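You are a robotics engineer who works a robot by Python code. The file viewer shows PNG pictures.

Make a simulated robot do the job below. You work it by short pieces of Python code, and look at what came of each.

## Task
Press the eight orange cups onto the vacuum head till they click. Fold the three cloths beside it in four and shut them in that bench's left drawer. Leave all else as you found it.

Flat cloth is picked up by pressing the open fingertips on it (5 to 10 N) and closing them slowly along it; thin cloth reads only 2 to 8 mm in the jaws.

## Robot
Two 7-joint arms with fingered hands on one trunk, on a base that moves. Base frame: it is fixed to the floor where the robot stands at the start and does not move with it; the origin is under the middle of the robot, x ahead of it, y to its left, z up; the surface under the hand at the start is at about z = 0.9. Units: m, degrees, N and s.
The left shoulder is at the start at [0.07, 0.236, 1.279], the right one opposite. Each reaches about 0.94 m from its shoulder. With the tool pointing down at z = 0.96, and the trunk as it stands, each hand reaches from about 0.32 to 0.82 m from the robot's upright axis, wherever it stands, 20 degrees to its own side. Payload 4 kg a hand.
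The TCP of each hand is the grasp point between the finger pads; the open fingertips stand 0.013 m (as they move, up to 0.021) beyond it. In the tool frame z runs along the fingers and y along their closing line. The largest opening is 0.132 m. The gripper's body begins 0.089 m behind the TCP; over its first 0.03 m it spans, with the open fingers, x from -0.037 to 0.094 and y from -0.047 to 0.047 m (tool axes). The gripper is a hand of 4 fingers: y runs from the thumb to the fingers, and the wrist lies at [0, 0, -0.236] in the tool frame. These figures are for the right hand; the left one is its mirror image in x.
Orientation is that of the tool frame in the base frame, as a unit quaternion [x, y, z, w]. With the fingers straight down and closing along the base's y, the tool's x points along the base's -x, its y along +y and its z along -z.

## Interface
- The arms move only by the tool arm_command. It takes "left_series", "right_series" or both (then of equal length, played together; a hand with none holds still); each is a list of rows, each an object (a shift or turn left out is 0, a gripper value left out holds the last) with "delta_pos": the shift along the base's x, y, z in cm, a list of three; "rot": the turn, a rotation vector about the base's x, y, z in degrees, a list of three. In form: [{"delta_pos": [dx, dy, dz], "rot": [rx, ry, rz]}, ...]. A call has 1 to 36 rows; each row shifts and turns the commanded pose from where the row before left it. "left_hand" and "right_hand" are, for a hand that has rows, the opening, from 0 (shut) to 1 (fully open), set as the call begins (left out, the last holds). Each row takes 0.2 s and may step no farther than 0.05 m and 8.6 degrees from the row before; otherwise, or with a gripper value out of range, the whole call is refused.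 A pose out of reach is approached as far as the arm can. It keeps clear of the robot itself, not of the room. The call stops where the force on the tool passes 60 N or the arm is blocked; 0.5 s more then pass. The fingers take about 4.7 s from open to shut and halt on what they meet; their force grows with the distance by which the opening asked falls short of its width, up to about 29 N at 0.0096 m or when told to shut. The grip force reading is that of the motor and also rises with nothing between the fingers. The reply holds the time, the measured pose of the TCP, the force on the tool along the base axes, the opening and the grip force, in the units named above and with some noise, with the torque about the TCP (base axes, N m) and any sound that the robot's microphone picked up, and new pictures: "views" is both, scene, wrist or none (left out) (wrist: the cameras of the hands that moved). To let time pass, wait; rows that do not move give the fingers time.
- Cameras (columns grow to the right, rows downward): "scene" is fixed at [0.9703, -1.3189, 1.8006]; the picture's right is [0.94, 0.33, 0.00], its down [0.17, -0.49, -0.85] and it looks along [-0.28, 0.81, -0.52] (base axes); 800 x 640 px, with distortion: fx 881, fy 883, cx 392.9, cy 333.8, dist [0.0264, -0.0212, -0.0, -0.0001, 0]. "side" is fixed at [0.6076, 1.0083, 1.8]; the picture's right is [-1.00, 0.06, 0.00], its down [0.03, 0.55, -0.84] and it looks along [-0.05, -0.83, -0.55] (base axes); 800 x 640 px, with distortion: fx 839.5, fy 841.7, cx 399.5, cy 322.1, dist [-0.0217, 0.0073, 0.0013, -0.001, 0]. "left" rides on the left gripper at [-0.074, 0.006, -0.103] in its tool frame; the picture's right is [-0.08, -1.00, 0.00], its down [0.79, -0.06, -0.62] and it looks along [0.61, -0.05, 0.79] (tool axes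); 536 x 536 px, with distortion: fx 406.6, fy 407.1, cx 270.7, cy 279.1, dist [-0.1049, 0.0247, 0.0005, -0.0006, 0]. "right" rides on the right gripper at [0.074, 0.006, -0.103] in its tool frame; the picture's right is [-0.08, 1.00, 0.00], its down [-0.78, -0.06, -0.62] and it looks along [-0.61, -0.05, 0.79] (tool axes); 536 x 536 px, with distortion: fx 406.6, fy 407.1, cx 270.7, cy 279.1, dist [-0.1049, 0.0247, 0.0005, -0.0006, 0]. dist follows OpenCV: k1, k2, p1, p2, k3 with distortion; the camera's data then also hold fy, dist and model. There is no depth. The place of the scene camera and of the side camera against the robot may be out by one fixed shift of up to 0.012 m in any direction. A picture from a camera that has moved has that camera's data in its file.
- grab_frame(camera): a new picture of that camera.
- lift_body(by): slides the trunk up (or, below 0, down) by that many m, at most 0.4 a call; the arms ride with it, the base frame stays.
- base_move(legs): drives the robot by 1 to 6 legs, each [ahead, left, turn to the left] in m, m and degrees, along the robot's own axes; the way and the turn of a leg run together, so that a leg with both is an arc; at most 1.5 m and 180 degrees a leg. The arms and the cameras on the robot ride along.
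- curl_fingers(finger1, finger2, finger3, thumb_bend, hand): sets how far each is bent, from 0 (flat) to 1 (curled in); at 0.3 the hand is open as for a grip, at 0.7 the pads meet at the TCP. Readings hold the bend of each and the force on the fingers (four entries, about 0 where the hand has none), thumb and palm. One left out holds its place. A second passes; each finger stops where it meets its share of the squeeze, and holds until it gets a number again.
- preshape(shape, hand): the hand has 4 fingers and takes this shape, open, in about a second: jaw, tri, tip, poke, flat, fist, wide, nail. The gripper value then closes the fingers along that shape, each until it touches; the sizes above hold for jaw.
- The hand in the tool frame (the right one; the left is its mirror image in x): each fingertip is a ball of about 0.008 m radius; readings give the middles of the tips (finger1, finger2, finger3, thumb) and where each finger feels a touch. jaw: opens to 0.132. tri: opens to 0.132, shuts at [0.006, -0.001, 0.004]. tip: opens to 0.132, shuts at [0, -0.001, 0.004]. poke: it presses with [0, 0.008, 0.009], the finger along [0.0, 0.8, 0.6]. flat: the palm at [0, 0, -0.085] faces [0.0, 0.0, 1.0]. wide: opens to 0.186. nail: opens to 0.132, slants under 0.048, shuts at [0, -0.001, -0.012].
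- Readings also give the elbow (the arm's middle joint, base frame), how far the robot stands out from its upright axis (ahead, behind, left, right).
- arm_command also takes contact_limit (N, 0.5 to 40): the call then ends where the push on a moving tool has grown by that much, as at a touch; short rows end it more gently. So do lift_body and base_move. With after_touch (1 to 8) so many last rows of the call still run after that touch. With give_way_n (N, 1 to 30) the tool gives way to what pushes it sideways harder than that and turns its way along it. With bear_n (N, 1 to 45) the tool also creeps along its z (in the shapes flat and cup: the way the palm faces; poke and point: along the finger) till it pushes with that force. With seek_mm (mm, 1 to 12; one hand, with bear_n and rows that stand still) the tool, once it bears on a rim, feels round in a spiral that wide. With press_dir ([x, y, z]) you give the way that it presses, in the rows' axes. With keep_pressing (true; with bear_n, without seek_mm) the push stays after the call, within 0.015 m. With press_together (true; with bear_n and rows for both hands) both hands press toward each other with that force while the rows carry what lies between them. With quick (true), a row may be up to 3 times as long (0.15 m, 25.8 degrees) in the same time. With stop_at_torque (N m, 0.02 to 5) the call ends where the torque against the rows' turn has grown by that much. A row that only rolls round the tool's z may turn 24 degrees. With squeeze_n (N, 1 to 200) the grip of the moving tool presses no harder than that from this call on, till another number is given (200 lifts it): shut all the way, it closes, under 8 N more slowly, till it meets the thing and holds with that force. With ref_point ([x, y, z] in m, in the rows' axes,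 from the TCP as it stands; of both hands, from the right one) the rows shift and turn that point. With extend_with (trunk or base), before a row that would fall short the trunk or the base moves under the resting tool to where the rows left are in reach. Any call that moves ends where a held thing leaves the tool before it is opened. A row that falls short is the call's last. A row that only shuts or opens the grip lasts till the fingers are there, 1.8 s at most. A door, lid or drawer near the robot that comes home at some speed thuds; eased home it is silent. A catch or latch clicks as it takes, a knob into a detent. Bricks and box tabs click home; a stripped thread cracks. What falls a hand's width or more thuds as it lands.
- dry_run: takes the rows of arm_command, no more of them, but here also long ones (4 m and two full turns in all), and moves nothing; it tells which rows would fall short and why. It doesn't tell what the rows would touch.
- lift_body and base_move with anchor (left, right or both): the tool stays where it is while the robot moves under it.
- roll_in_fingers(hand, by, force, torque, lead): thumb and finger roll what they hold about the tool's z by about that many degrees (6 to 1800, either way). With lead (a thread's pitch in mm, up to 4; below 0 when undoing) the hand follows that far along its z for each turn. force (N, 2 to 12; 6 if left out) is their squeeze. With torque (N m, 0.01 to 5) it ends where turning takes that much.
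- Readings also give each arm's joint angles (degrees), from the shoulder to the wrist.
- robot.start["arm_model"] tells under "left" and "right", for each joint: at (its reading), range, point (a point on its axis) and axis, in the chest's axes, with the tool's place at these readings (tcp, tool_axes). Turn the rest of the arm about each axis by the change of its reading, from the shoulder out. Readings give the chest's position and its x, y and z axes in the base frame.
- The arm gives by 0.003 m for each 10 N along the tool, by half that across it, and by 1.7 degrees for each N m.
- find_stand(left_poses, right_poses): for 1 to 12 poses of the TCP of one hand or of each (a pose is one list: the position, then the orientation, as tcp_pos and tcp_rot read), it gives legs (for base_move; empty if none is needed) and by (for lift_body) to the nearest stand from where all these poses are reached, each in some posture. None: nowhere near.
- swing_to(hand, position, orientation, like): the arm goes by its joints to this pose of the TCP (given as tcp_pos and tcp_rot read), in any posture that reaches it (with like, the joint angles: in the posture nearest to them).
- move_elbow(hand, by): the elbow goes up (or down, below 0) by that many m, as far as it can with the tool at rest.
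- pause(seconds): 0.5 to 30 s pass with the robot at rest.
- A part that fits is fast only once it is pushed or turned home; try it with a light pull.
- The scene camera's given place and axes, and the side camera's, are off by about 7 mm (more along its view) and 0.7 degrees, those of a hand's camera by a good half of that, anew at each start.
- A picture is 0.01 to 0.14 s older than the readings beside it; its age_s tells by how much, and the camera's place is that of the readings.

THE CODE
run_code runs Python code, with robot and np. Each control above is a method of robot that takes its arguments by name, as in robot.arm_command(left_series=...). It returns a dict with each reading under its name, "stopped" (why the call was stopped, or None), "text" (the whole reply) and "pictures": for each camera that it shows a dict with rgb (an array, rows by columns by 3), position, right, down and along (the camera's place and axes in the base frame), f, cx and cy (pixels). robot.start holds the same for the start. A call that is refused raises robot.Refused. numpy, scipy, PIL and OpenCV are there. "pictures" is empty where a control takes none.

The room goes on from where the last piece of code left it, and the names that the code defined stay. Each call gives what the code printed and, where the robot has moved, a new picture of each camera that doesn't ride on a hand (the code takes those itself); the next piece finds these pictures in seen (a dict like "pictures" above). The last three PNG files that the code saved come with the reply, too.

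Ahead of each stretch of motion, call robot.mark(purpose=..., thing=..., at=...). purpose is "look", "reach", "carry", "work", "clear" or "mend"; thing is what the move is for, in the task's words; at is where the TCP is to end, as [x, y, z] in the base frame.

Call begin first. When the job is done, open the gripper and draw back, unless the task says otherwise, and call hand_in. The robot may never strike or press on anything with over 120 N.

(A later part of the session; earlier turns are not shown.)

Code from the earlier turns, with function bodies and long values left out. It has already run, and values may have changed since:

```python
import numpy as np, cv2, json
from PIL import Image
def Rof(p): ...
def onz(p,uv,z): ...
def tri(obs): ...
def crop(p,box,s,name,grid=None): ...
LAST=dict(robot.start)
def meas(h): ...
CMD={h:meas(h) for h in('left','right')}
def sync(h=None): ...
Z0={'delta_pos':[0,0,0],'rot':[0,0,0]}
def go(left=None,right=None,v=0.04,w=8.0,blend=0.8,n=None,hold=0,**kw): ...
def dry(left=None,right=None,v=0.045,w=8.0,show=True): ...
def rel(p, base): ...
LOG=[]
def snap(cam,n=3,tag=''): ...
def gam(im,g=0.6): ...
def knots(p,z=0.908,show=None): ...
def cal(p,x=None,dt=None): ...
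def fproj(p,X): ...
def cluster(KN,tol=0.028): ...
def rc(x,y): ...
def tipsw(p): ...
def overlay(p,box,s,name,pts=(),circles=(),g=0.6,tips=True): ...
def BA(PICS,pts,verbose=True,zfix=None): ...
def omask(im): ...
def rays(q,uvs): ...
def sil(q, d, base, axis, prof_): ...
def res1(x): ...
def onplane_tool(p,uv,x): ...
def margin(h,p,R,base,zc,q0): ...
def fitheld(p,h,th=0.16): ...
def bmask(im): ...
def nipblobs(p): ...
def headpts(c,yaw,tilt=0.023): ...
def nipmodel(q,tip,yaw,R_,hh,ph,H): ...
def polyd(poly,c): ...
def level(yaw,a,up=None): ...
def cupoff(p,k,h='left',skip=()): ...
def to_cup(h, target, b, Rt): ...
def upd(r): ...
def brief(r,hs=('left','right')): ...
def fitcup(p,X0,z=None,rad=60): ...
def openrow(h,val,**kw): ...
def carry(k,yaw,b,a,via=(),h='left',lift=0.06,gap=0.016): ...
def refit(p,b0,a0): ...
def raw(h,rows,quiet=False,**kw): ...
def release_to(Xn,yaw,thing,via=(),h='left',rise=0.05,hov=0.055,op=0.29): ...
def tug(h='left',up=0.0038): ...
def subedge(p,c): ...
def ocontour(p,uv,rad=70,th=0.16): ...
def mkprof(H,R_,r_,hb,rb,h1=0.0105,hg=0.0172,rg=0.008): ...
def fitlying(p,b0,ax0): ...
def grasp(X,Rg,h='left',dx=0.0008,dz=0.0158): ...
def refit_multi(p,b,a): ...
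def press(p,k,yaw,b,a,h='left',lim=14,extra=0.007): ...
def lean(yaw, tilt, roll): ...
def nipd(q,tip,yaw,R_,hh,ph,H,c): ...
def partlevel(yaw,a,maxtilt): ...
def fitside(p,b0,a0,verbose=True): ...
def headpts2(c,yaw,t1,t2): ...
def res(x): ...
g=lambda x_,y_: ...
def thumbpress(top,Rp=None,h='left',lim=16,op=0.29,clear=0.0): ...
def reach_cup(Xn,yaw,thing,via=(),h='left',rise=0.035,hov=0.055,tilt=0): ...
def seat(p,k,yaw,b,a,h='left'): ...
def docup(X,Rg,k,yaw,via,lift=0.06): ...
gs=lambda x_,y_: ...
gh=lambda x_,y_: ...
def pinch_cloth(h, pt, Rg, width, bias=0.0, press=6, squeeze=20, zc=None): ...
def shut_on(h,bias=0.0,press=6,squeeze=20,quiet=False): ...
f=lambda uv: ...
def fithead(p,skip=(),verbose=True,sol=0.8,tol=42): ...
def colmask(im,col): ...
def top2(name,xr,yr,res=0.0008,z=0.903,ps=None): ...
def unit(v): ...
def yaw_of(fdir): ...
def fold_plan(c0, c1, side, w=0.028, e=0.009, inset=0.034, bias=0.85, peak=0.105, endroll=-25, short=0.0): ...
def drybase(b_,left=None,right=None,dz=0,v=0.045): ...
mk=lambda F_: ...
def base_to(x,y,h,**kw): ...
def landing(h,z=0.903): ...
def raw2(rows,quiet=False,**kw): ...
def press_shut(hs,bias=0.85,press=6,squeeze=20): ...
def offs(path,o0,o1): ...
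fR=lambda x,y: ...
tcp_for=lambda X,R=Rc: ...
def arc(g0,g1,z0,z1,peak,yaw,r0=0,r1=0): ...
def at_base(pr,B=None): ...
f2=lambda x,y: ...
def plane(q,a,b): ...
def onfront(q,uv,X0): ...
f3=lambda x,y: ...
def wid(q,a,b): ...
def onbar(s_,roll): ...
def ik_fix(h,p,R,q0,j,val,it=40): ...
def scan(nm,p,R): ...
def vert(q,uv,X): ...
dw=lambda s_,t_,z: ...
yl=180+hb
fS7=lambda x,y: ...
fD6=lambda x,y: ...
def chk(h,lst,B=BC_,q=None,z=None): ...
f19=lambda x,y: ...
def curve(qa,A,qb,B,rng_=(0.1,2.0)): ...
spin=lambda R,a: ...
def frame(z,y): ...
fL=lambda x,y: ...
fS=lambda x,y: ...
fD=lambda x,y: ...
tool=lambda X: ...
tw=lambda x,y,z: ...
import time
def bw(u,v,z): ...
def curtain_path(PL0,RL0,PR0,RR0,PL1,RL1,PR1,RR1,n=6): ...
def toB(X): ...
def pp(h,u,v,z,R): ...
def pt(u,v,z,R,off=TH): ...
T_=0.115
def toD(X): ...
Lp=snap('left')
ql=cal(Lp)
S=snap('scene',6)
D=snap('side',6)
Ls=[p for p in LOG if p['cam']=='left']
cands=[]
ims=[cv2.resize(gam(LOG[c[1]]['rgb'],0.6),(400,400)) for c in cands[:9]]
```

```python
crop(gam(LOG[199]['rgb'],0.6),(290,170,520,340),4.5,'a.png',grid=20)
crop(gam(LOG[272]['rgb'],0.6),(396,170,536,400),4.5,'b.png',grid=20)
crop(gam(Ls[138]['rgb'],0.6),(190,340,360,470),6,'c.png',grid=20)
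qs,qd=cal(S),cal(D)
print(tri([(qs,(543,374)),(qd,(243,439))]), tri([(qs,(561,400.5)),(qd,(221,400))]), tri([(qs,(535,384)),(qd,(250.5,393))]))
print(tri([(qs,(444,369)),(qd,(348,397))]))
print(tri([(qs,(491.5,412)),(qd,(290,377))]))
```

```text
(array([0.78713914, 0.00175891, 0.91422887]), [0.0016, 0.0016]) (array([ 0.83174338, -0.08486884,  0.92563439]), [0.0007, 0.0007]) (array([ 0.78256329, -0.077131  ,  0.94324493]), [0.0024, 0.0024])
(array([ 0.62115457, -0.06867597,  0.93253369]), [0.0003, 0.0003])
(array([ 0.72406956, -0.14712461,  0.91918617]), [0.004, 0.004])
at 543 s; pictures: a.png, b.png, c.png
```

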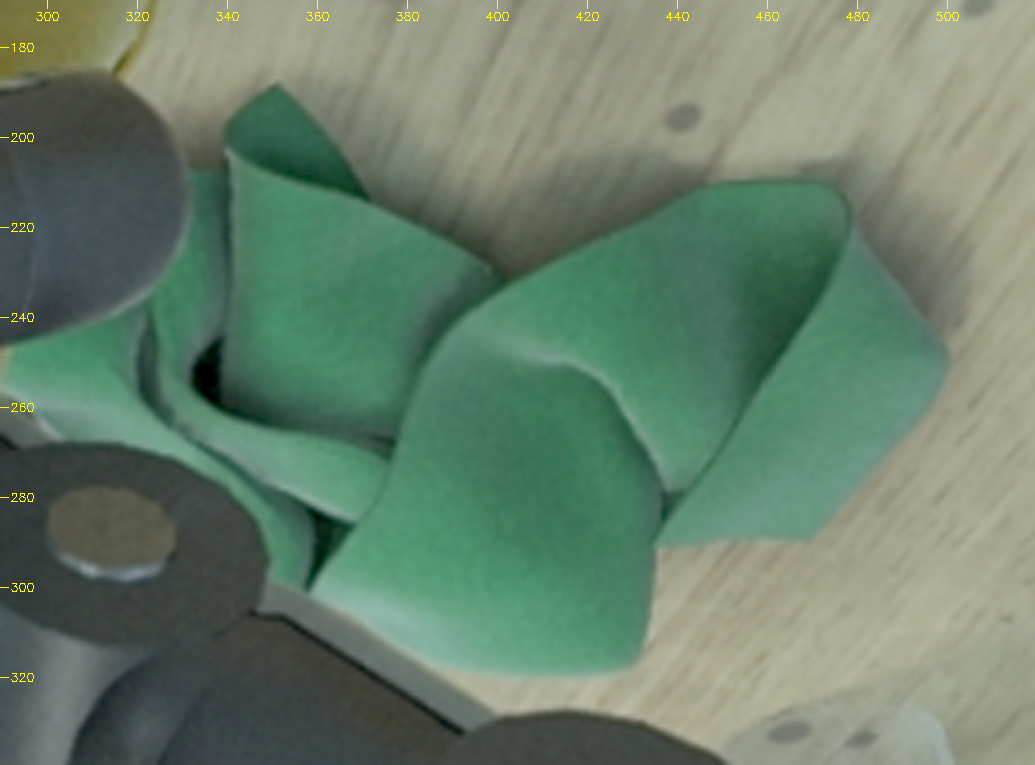

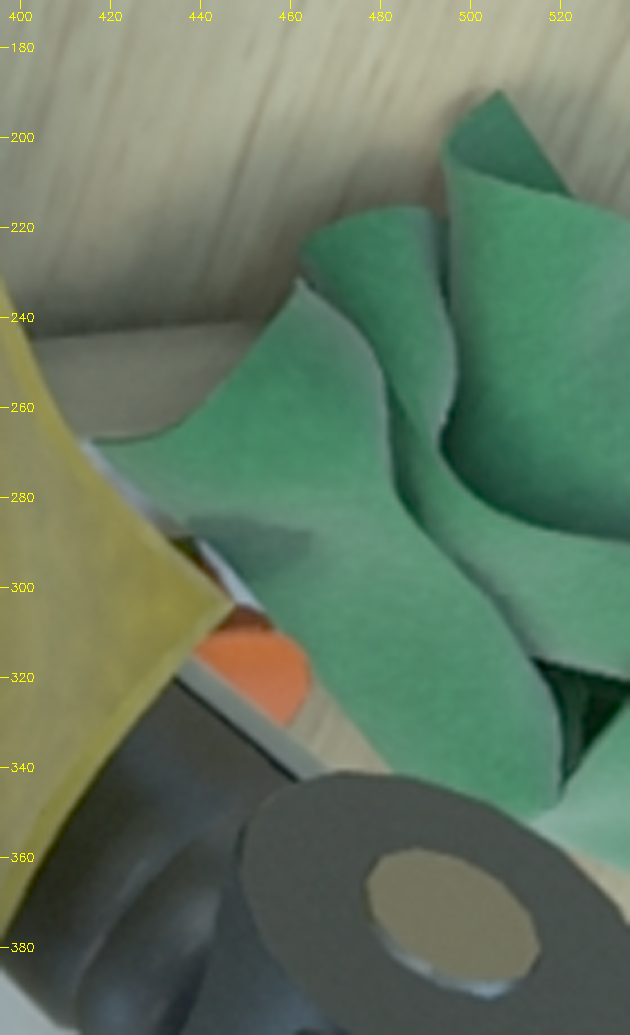

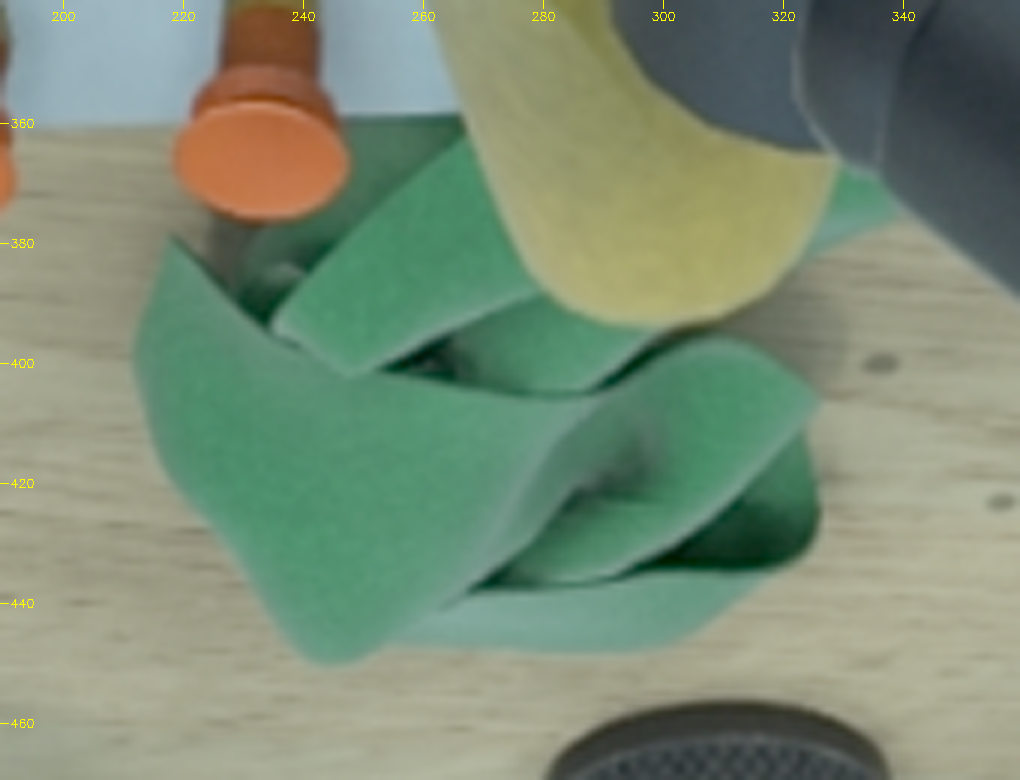

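```python
q272=cal(LOG[272])
print('K1',tri([(qs,(444,369)),(qd,(348,397)),(q272,(416,267))]))
print('F',tri([(qd,(330,415.5)),(q272,(462,231.5))]))
curve(q272,[(428,266),(438,262),(450,249)],qd,[(347,398),(343,400),(338,406),(333,412),(330,416)],(0.1,0.5))
print('cup',tri([(qs,(452,365)),(qd,(335,377))]))
print('ridge',tri([(qd,(322.5,396)),(q272,(483,279))]))
Bq=(-0.0078,-0.1287,5.8)
chk('left',[('a',(0.33,0.2,1.02),lean(200,0,12)),('b',(0.5,0.05,1.02),lean(228,0,35)),('g',(0.637,-0.05,0.93),lean(239,0,45)),('up',(0.68,-0.02,1.1),lean(200,0,30)),('up2',(0.62,0.02,1.27),lean(140,25,0)),('h',(0.47,-0.06,1.26),lean(96,15,-15)),('h2',(0.47,-0.06,1.26),lean(96,0,-20)),('h3',(0.47,-0.06,1.26),lean(96,20,0))],Bq,z=1.388)
```

```text
K1 (array([ 0.62159131, -0.06645498,  0.93241744]), [0.0013, 0.0017, 0.0022])
F (array([ 0.65116995, -0.04093535,  0.91804892]), [0.0001, 0.0001])
[ 0.63  -0.062  0.933] 0.65
[ 0.63  -0.054  0.941] 1.41
[ 0.63  -0.04   0.947] 0.01
cup (array([ 0.64124412, -0.0900982 ,  0.95866277]), [0.0003, 0.0003])
ridge (array([ 0.66210899, -0.05813265,  0.94554723]), [0.0001, 0.0001])
left a 12 [88, 77, -102, 132, -69, -4, 67]
left b 25 [74, 57, -92, 119, -44, -20, 92]
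left g 54 [57, 31, -86, 88, -23, -29, 79]
left up 28 [94, 21, -101, 63, -56, 23, 64]
left up2 25 [123, 29, -112, 91, -59, 21, 23]
left h 25 [131, 28, -108, 119, -58, 17, 5]
left h2 22 [140, 12, -114, 117, -62, 19, 13]
left h3 28 [127, 29, -109, 109, -56, 33, 0]
at 543 s; pictures: none, as the robot has not moved
```

```python
q138=cal(Ls[138]); q199=cal(LOG[199])
print('K2',tri([(qs,(491.7,412)),(q138,(218.3,379))]))
print('e1')
E1=curve(qs,[(491.7,405),(491.5,398),(491.3,390),(491.5,383),(492.5,379),(496,376)],q138,[(218.3,379),(225,387),(232,394),(240,399),(250,402),(265,404),(280,406),(292,404)],(0.9,1.8))
print('e1 by side')
curve(qd,[(290.5,380),(290,388),(289.5,396),(289,405),(287,413),(281,419)],q138,[(218.3,379),(225,387),(232,394),(240,399),(250,402),(265,404),(280,406),(292,404),(300,397),(308,396)],(0.9,1.8))
print('e2 end',tri([(qs,(517,411)),(q138,(212,402))]))
print('top',tri([(qs,(534,385)),(q138,(245,450))]),tri([(qs,(534,385)),(qd,(246,379))]))
Rs=[p for p in LOG if p['cam']=='right'][-1]; print(fproj(cal(Rs),np.array([0.724,-0.147,0.919])))
Rp=snap('right',5); crop(gam(Rp['rgb'],0.6),(0,200,140,330),7,'r.png',grid=20)
```

```text
K2 (array([ 0.72858026, -0.13667173,  0.91583886]), [0.0039, 0.0039])
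e1
[ 0.725 -0.134  0.924] 0.15
[ 0.722 -0.127  0.933] 0.05
[ 0.719 -0.119  0.943] 0.09
[ 0.716 -0.108  0.95 ] 0.11
[ 0.716 -0.098  0.951] 0.12
[ 0.718 -0.084  0.949] 0.05
e1 by side
[ 0.715 -0.096  0.952] 0.12
[ 0.715 -0.075  0.952] 0.1
[ 0.716 -0.061  0.946] 0.08
[ 0.717 -0.051  0.936] 0.08
[ 0.72  -0.041  0.927] 3.83
[ 0.73  -0.037  0.919] 4.44
e2 end (array([ 0.76785065, -0.13519298,  0.92180561]), [0.0011, 0.0011])
top (array([ 0.78761394, -0.0958967 ,  0.95744744]), [0.003, 0.003]) (array([ 0.78737491, -0.09897137,  0.95614295]), [0.0006, 0.0006])
[[ 40.32555371 251.85577154]]
at 543 s; pictures: r.png
```

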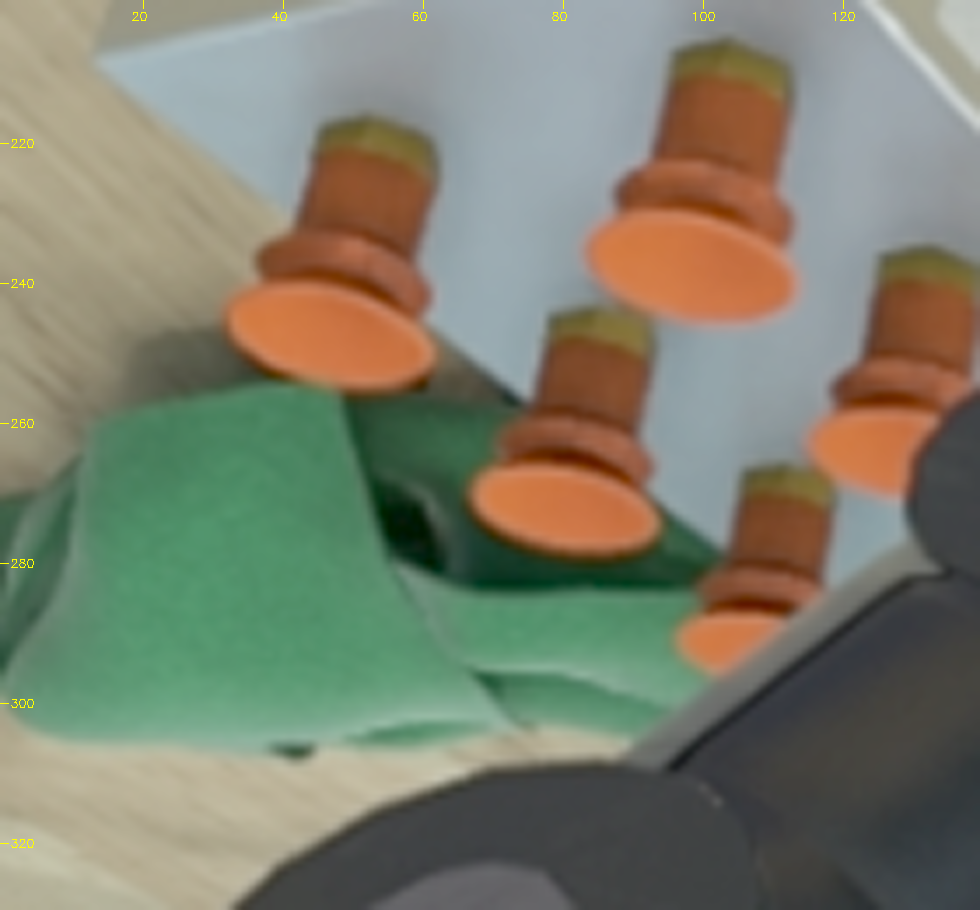

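```python
qr=cal(Rp)
print('roll',[onz(qr,uv,0.904).round(3) for uv in[(52,256),(62,256.5),(73,257.5)]])
print('e2 end',tri([(qs,(517,411)),(qr,(13,260))]))
print('e1 by right'); curve(qr,[(48.5,256),(51,268),(55,280),(62,290)],qs,[(491.7,412),(491.7,405),(491.5,398),(491.3,390),(491.5,383),(492.5,379),(496,376)],(0.2,0.7))
print('head far corners',onz(qr,(13,208.5),0.932).round(3), onz(qs,(466,437),0.932).round(3), onz(qs,(466,370),0.932).round(3))
TT=np.array([0,-0.034,0.004])
for zc_ in (1.388,1.30,1.24):
  for yw,tl in[(6,0),(0,0),(0,-6)]:
    R=lean(yw,tl,50); p=np.array([0.747,-0.125,0.911])-R.apply(TT)
    chk('right',[(f'{zc_} {yw} {tl}',p,R)],Bq,z=zc_)
print(LAST['chest position'],robot.start['chest position'] if 'chest position' in robot.start else None)
```

```text
roll [array([ 0.729, -0.112,  0.904]), array([ 0.718, -0.111,  0.904]), array([ 0.706, -0.109,  0.904])]
e2 end (array([ 0.76664069, -0.12474687,  0.91564661]), [0.0002, 0.0002])
e1 by right
[ 0.724 -0.129  0.913] 0.04
[ 0.722 -0.122  0.925] 0.04
[ 0.719 -0.114  0.936] 0.06
[ 0.715 -0.1    0.941] 0.02
head far corners [ 0.702 -0.241  0.932] [ 0.71  -0.242  0.932] [ 0.659 -0.058  0.932]
right 1.388 6 0 -1 [67, 1, -127, 2, 0, 73, 71]
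right 1.388 0 0 -1 [66, 1, -125, 2, 0, 69, 74]
right 1.388 0 -6 17 [70, 7, -121, 19, -6, 55, 67]
right 1.3 6 0 -1 [74, 2, -129, 5, 0, 77, 77]
right 1.3 0 0 25 [81, 11, -120, 27, -18, 60, 64]
right 1.3 0 -6 36 [79, 18, -99, 38, -38, 41, 45]
right 1.24 6 0 23 [87, 10, -124, 27, -16, 68, 66]
right 1.24 0 0 33 [87, 15, -112, 35, -33, 56, 56]
right 1.24 0 -6 40 [83, 22, -95, 45, -44, 38, 46]
[-0.0053, -0.1261, 1.3884] [0.0044, -0.0018, 1.2786]
at 543 s; pictures: none, as the robot has not moved
```

```python
Rk=lean(0,-3,50); TT=np.array([0,-0.034,0.004])
pre=np.array([0.745,-0.185,0.955])-Rk.apply(TT)
Rr=[(np.array([0.58,-0.34,1.10]),lean(55,-15,22)),(pre+[0,0,0.12],Rk)]
L=[(np.array([0.235,0.33,1.0]),lean(170,5,0)),(np.array([0.34,0.25,1.12]),lean(125,25,0)),(np.array([0.44,0.17,1.17]),lean(96,42,0))]
r=dry(left=L,right=Rr); assert 'every row' in r['text']
robot.mark(purpose='reach',thing='green cloth',at=list(pre))
r=upd(robot.preshape(shape='tip',hand='right'))
r=go(left=L,right=Rr,v=0.03,w=7,right_hand=0.38)
r=upd(robot.lift_body(by=-0.12)); sync('left'); sync('right'); brief(r)
print(LAST['right_fingertips'],LAST['chest position'])
Rp=snap('right'); overlay(Rp,(0,0,536,536),1.9,'r.png',pts=[[0.727,-0.137,0.917],[0.767,-0.132,0.919],[0.716,-0.10,0.951]])
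```

```text
DRY: every row is in reach
left fingertips at the last pose, as now bent (base frame): [[0.414, 0.182, 1.148], [0.416, 0.165, 1.164], [0.418, 0.147, 1.178], [0.465, 0.171, 1.164]]
right fingertips at the last pose, as now bent (base frame): [[0.722, -0.146, 1.118], [0.745, -0.147, 1.12], [0.768, -0.148, 1.12], [0.745, -0.18, 1.081]]
left pos [0.4398 0.1714 1.1676] err mm [ 0.2 -1.4  2.4] dR 0.1 F [-0.1, 0.0, 0.0] w 0.0315 g 0.1 ff [0.0, 0.1, 0.1, 0.0, 0.0, 0.0] q [90, 75, -86, 110, -67, 35, -46]
right pos [ 0.7457 -0.1666  1.104 ] err mm [-0.9  0.4 -0.4] dR 0.4 F [-0.8, 2.6, -1.2] w 0.0498 g 0.1 ff [0.0, 0.0, 0.0, 0.1, 0.0, 0.1] q [84, 23, -90, 37, -60, 43, 31]
  t 548.8 stopped None 
left pos [0.4389 0.1713 1.048 ] err mm [0. 0. 0.] dR 0.0 F [0.1, -0.2, -0.1] w 0.0315 g 0.2 ff [0.0, 0.0, 0.0, 0.0, 0.1, 0.1] q [89, 75, -84, 110, -67, 34, -46]
right pos [ 0.7454 -0.1669  0.9844] err mm [0. 0. 0.] dR 0.0 F [-0.8, 2.8, -1.7] w 0.0498 g 0.1 ff [0.0, 0.0, 0.1, 0.0, 0.0, 0.0] q [84, 23, -90, 36, -60, 43, 30]
  t 551.0 stopped None 
[[0.0231, 0.1016, -0.011], [-0.0005, 0.033, 0.0056], [-0.0231, 0.098, -0.0083], [0.0003, -0.035, 0.004]] [-0.0035, -0.1251, 1.2698]
at 551 s; pictures: scene, side, r.png
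```

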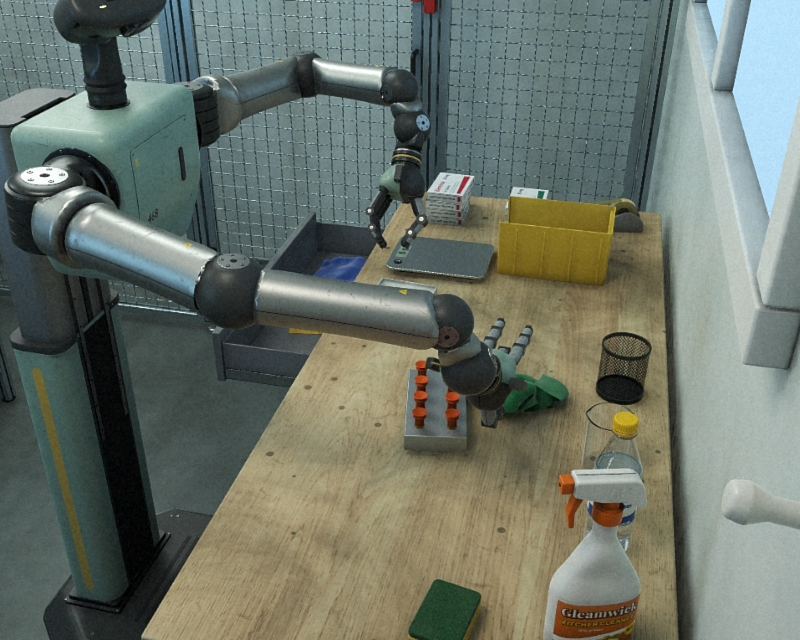

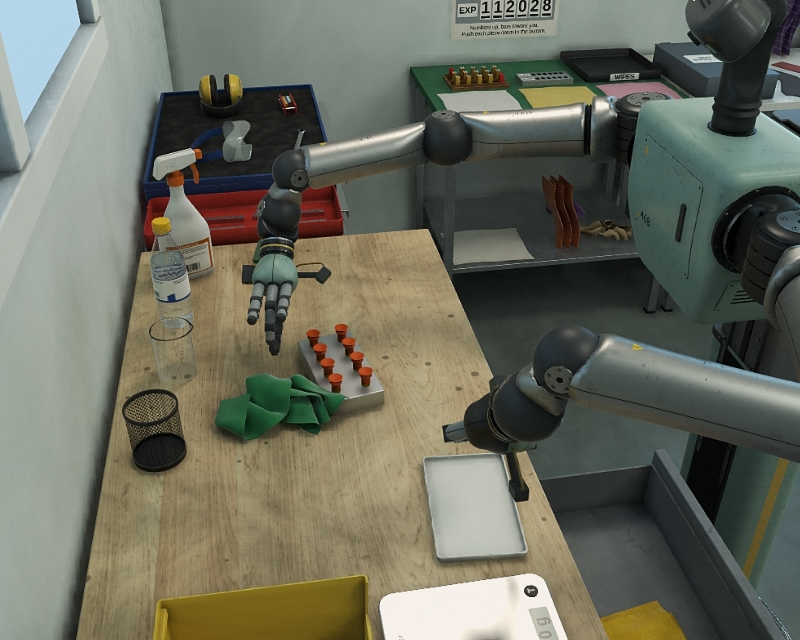

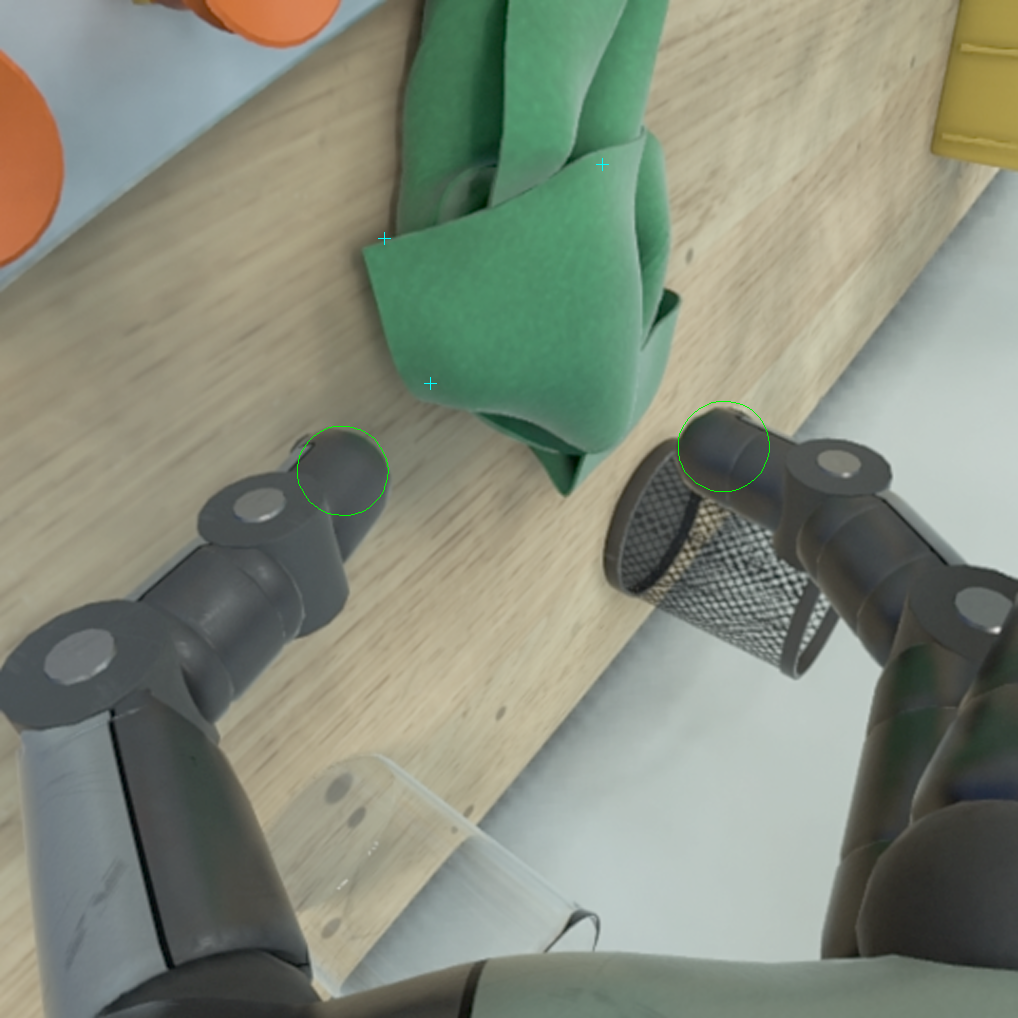

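```python
qr2=cal(Rp); f=lambda *a:np.array(a)/1.9
print('K2',tri([(qr2,f(363,250)),(q138,(218.3,379))]),tri([(qr2,f(363,250)),(qs,(491.7,412))]),tri([(qr2,f(363,250)),(qs,(491.7,412)),(q138,(218.3,379))]))
print('e2end',tri([(qr2,f(408,390)),(qs,(517,411))]),tri([(qr2,f(408,390)),(qr,(13,260))]))
print('roll',[onz(qr2,f(*uv),0.907).round(3) for uv in[(398,225),(403,150),(410,70)]])
print('head edge',[onz(qr2,f(*uv),0.932).round(3) for uv in[(0,290),(385,0)]])
print('cup',onz(qr2,f(63,165),0.96).round(3), 'cam',qr2['position'].round(3))
```

```text
K2 (array([ 0.73234811, -0.136316  ,  0.9130076 ]), [0.0037, 0.0037]) (array([ 0.72768731, -0.14315806,  0.91657773]), [0.0001, 0.0001]) (array([ 0.72911284, -0.13809458,  0.91489647]), [0.0029, 0.0029, 0.0051])
e2end (array([ 0.76725534, -0.13652571,  0.92021856]), [0.0032, 0.0032]) (array([ 0.75480986, -0.14687594,  0.92877002]), [0.0028, 0.0028])
roll [array([ 0.73 , -0.124,  0.907]), array([ 0.714, -0.119,  0.907]), array([ 0.697, -0.113,  0.907])]
head edge [array([ 0.702, -0.219,  0.932]), array([ 0.679, -0.14 ,  0.932])]
cup [ 0.684 -0.214  0.96 ] cam [ 0.664 -0.247  1.054]
at 551 s; pictures: none, as the robot has not moved
```

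```python
TT=np.array([0.0003,-0.035,0.004]); th=lambda x,y,z,R=None:(np.array([x,y,z])-(R or Rk).apply(TT),R or Rk)
r=dry(right=[th(0.745,-0.168,0.918),th(0.745,-0.13,0.910),th(0.745,-0.126,0.965)],show=False); assert 'every row' in r['text'], r['text']
robot.mark(purpose='reach',thing='green cloth',at=list(th(0.745,-0.13,0.911)[0]))
r=go(right=[th(0.745,-0.166,0.917)],v=0.012,quiet=True)
r=raw('right',[{'delta_pos':[0,0.1,-0.25]}]*5,contact_limit=2.5)
P_,R_=meas('right'); t0=P_+R_.apply(TT); print(t0)
Rp=snap('right'); overlay(Rp,(0,0,536,536),1.9,'r.png',pts=[[0.728,-0.141,0.916],[0.767,-0.137,0.92]])
```

```text
right pos [ 0.7454 -0.1438  0.9412] err mm [0. 0. 0.] dR 0.0 F [0.1, 0.2, 0.1] w 0.0492 g 0.1 ff [0.0, 0.1, 0.0, 0.1, 0.0, 0.0] q [81, 18, -93, 30, -55, 45, 30]
  t 553.9 stopped stopped in row 4 (right hand): the force on the tool changed by as much as was asked; the commanded pose now lies on the row's line, as far along as the tool got stopped in row 4 (right hand): the force on the tool changed by as much as was asked; the commanded pose now lies on the row's line, as far along as the tool got
[ 0.74534765 -0.16319878  0.91179295]
at 554 s; pictures: scene, side, r.png
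```

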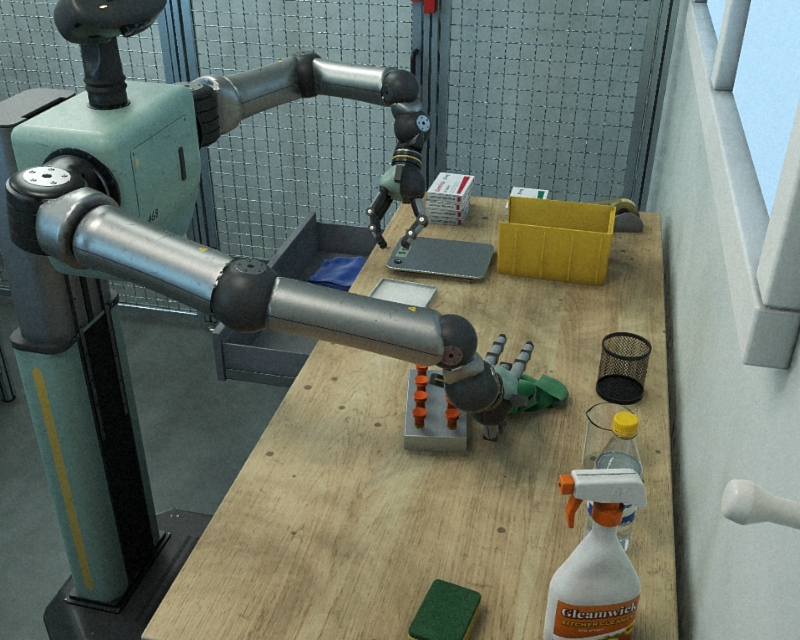

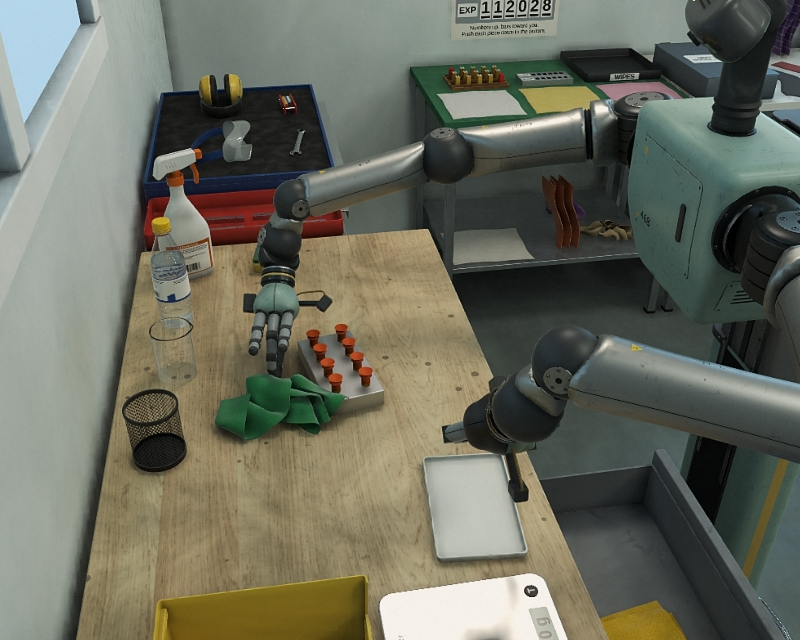

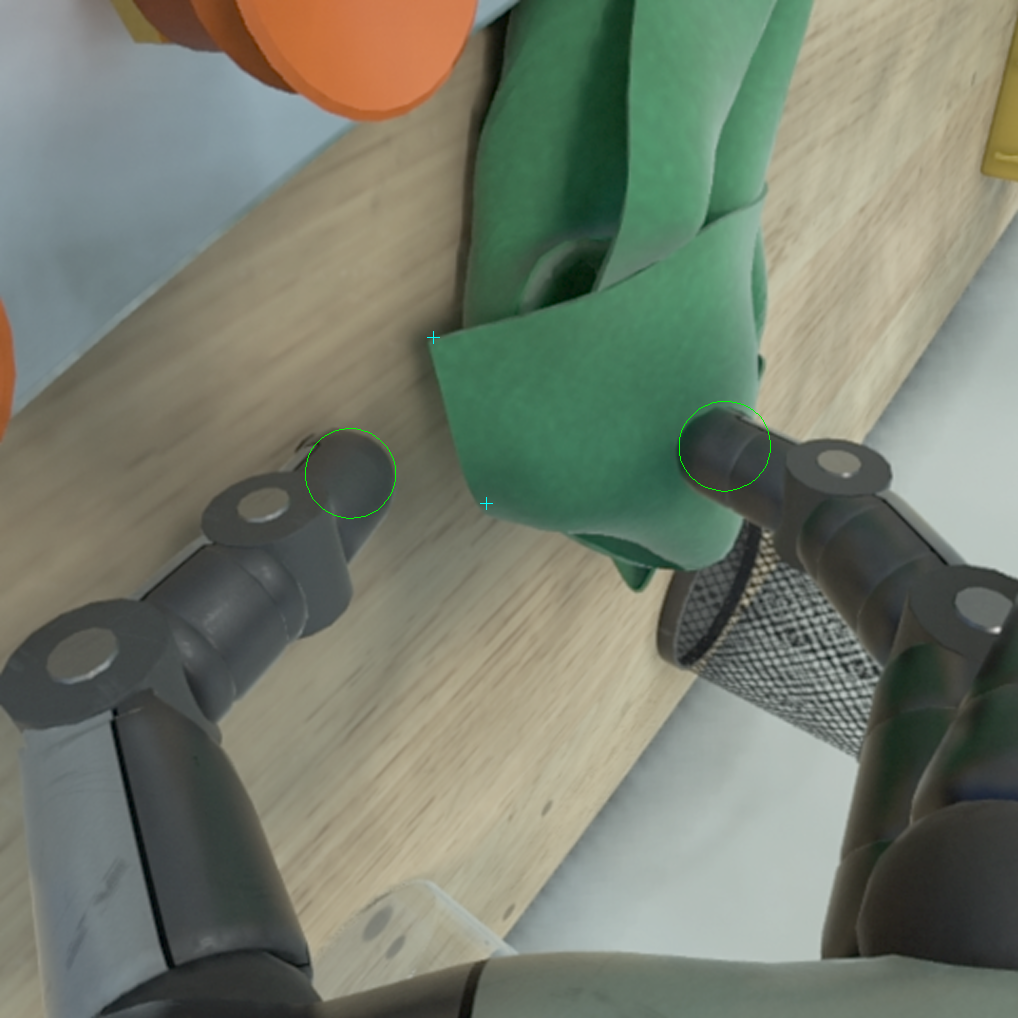

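```python
P1,R1=CMD['right']; P1=P1.copy()
r=go(right=[(P1+[0,0.034,0.0003],Rk)],v=0.007)
Rp=snap('right'); overlay(Rp,(0,0,536,536),1.9,'r.png',pts=[[0.728,-0.141,0.916],[0.767,-0.137,0.92]])
```

```text
right pos [ 0.7457 -0.1109  0.9411] err mm [-0.3  1.1  0.4] dR 0.2 F [0.3, -0.5, 0.6] w 0.0492 g 0.1 ff [0.1, 0.1, 0.1, 0.0, 0.8, 0.0] q [81, 14, -92, 29, -54, 44, 32]
  t 555.6 stopped None
at 556 s; pictures: scene, side, r.png
```

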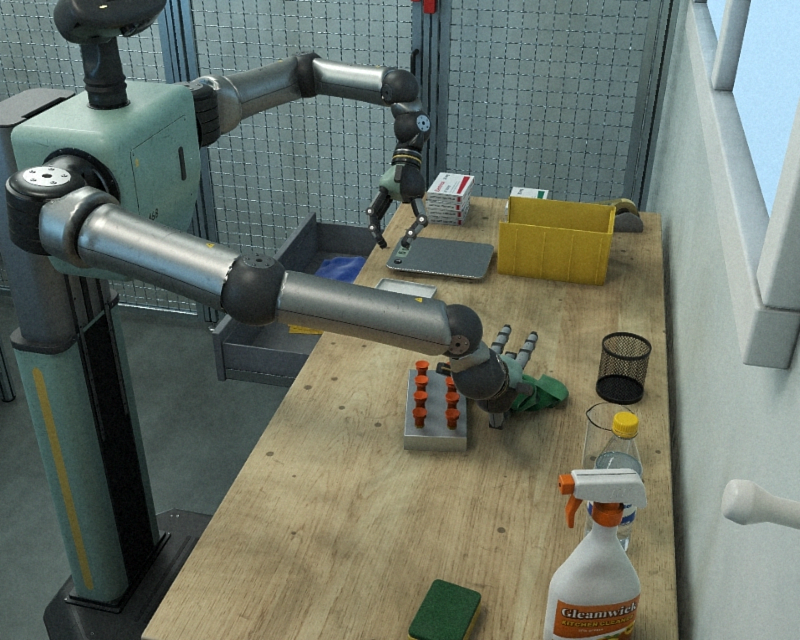

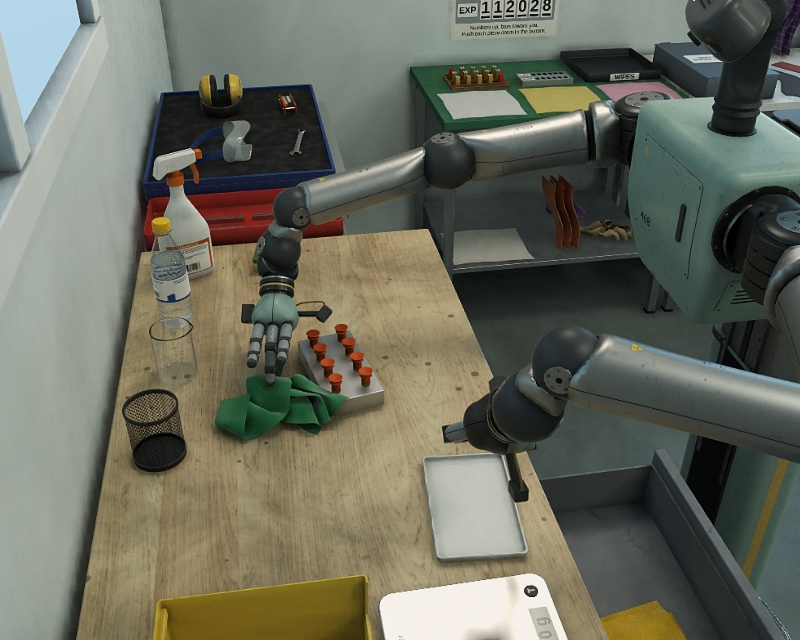

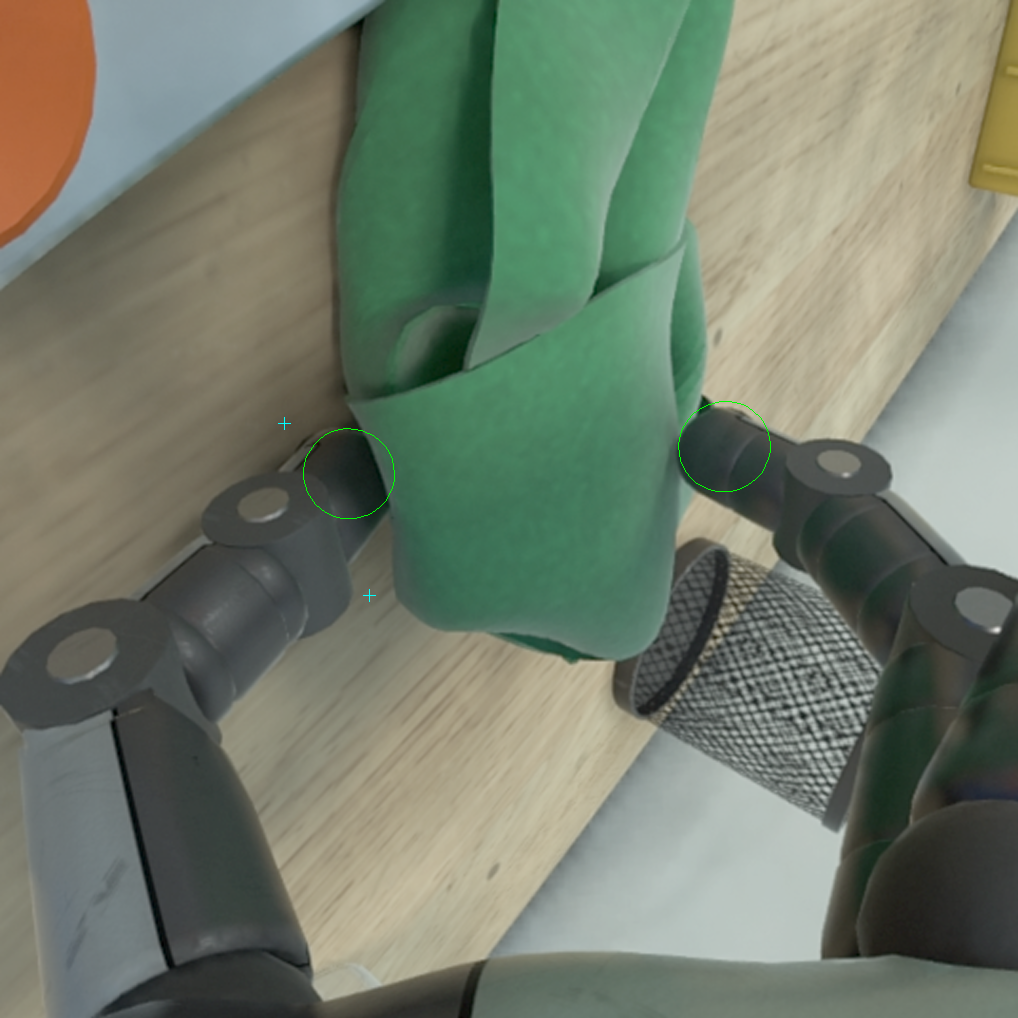

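```python
P2=CMD['right'][0].copy()
r=go(right=[(P2+[0,0.002,0.015],Rk),(P2+[0,0.006,0.04],Rk)],v=0.007)
Rp=snap('right'); overlay(Rp,(0,0,536,536),1.9,'r.png')
```

```text
right pos [ 0.7455 -0.1054  0.9811] err mm [-0.1  1.6  0.4] dR 0.2 F [0.1, 0.1, 0.1] w 0.0492 g 0.1 ff [0.0, 0.0, 0.0, 0.1, 0.0, 0.1] q [84, 16, -88, 34, -58, 40, 34]
  t 558.1 stopped None
at 558 s; pictures: scene, side, r.png
```

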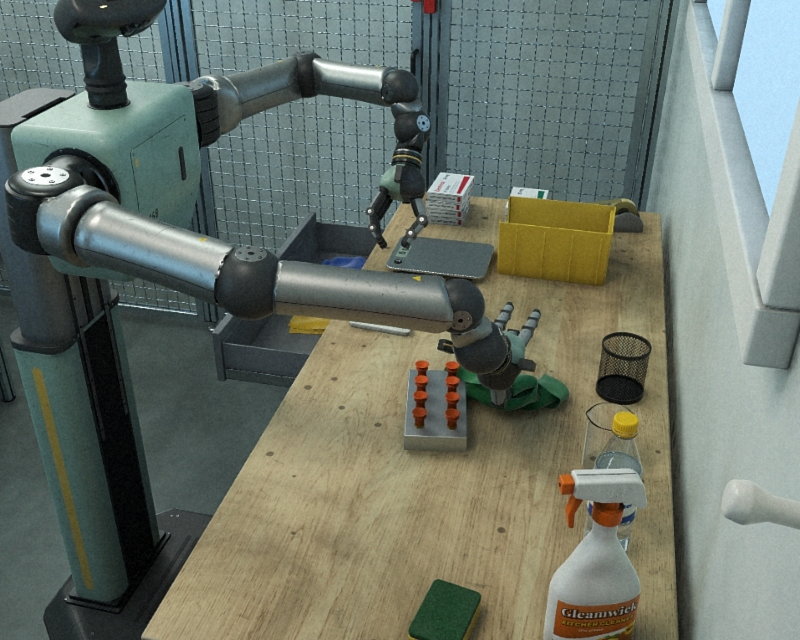

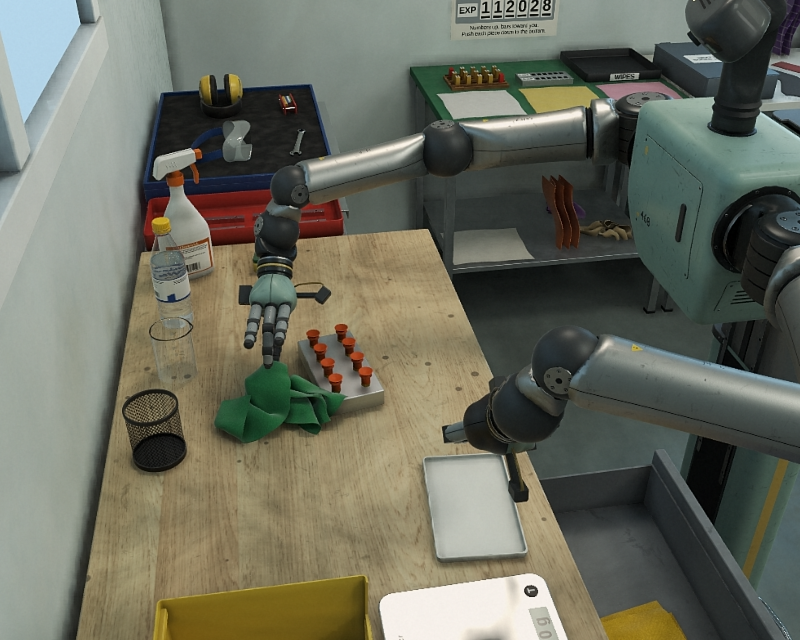

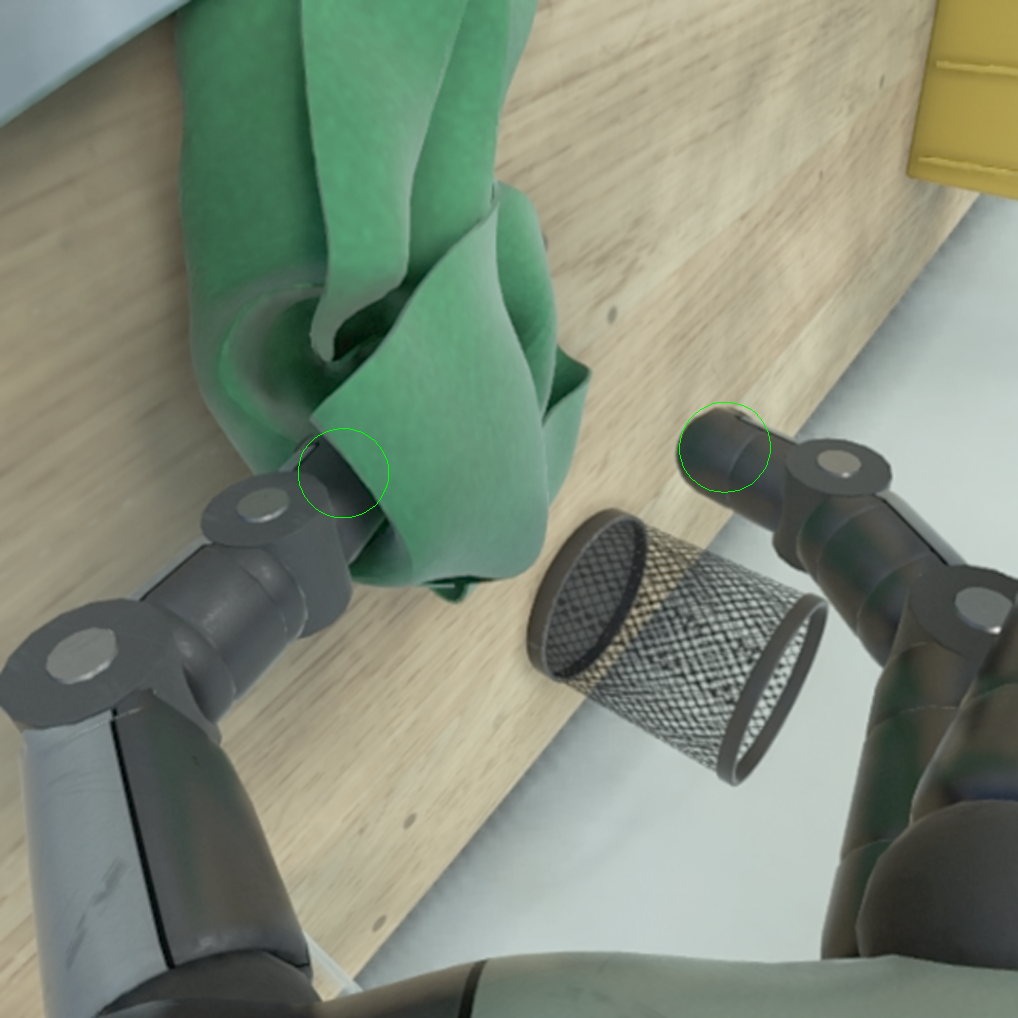

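```python
P3=CMD['right'][0].copy(); yv=Rk.apply([0,1,0]); zv=Rk.apply([0,0,1])
step=(-0.020*yv+0.004*zv)/9*100
robot.mark(purpose='work',thing='green cloth',at=list(P3-0.02*yv))
r=raw('right',[{'delta_pos':list(step)}]*9+[Z0]*2,right_hand=0.0,squeeze_n=20)
print(LAST['right_fingertips'])
Rp=snap('right'); overlay(Rp,(0,0,536,536),1.9,'r.png')
```

```text
right pos [ 0.7467 -0.1169  0.9623] err mm [-1.1  3.3  1.3] dR 0.2 F [-0.1, -2.6, 0.4] w 0.0 g 19.9 ff [0.0, 0.0, 0.1, 0.0, 0.0, 0.0] q [82, 16, -90, 32, -56, 42, 32]
  t 560.8 stopped None 
[[0.0229, 0.0969, -0.0071], [-0.0003, 0.0032, 0.0058], [-0.0229, 0.0952, -0.0064], [0.0002, -0.0133, 0.0036]]
at 561 s; pictures: scene, side, r.png
```

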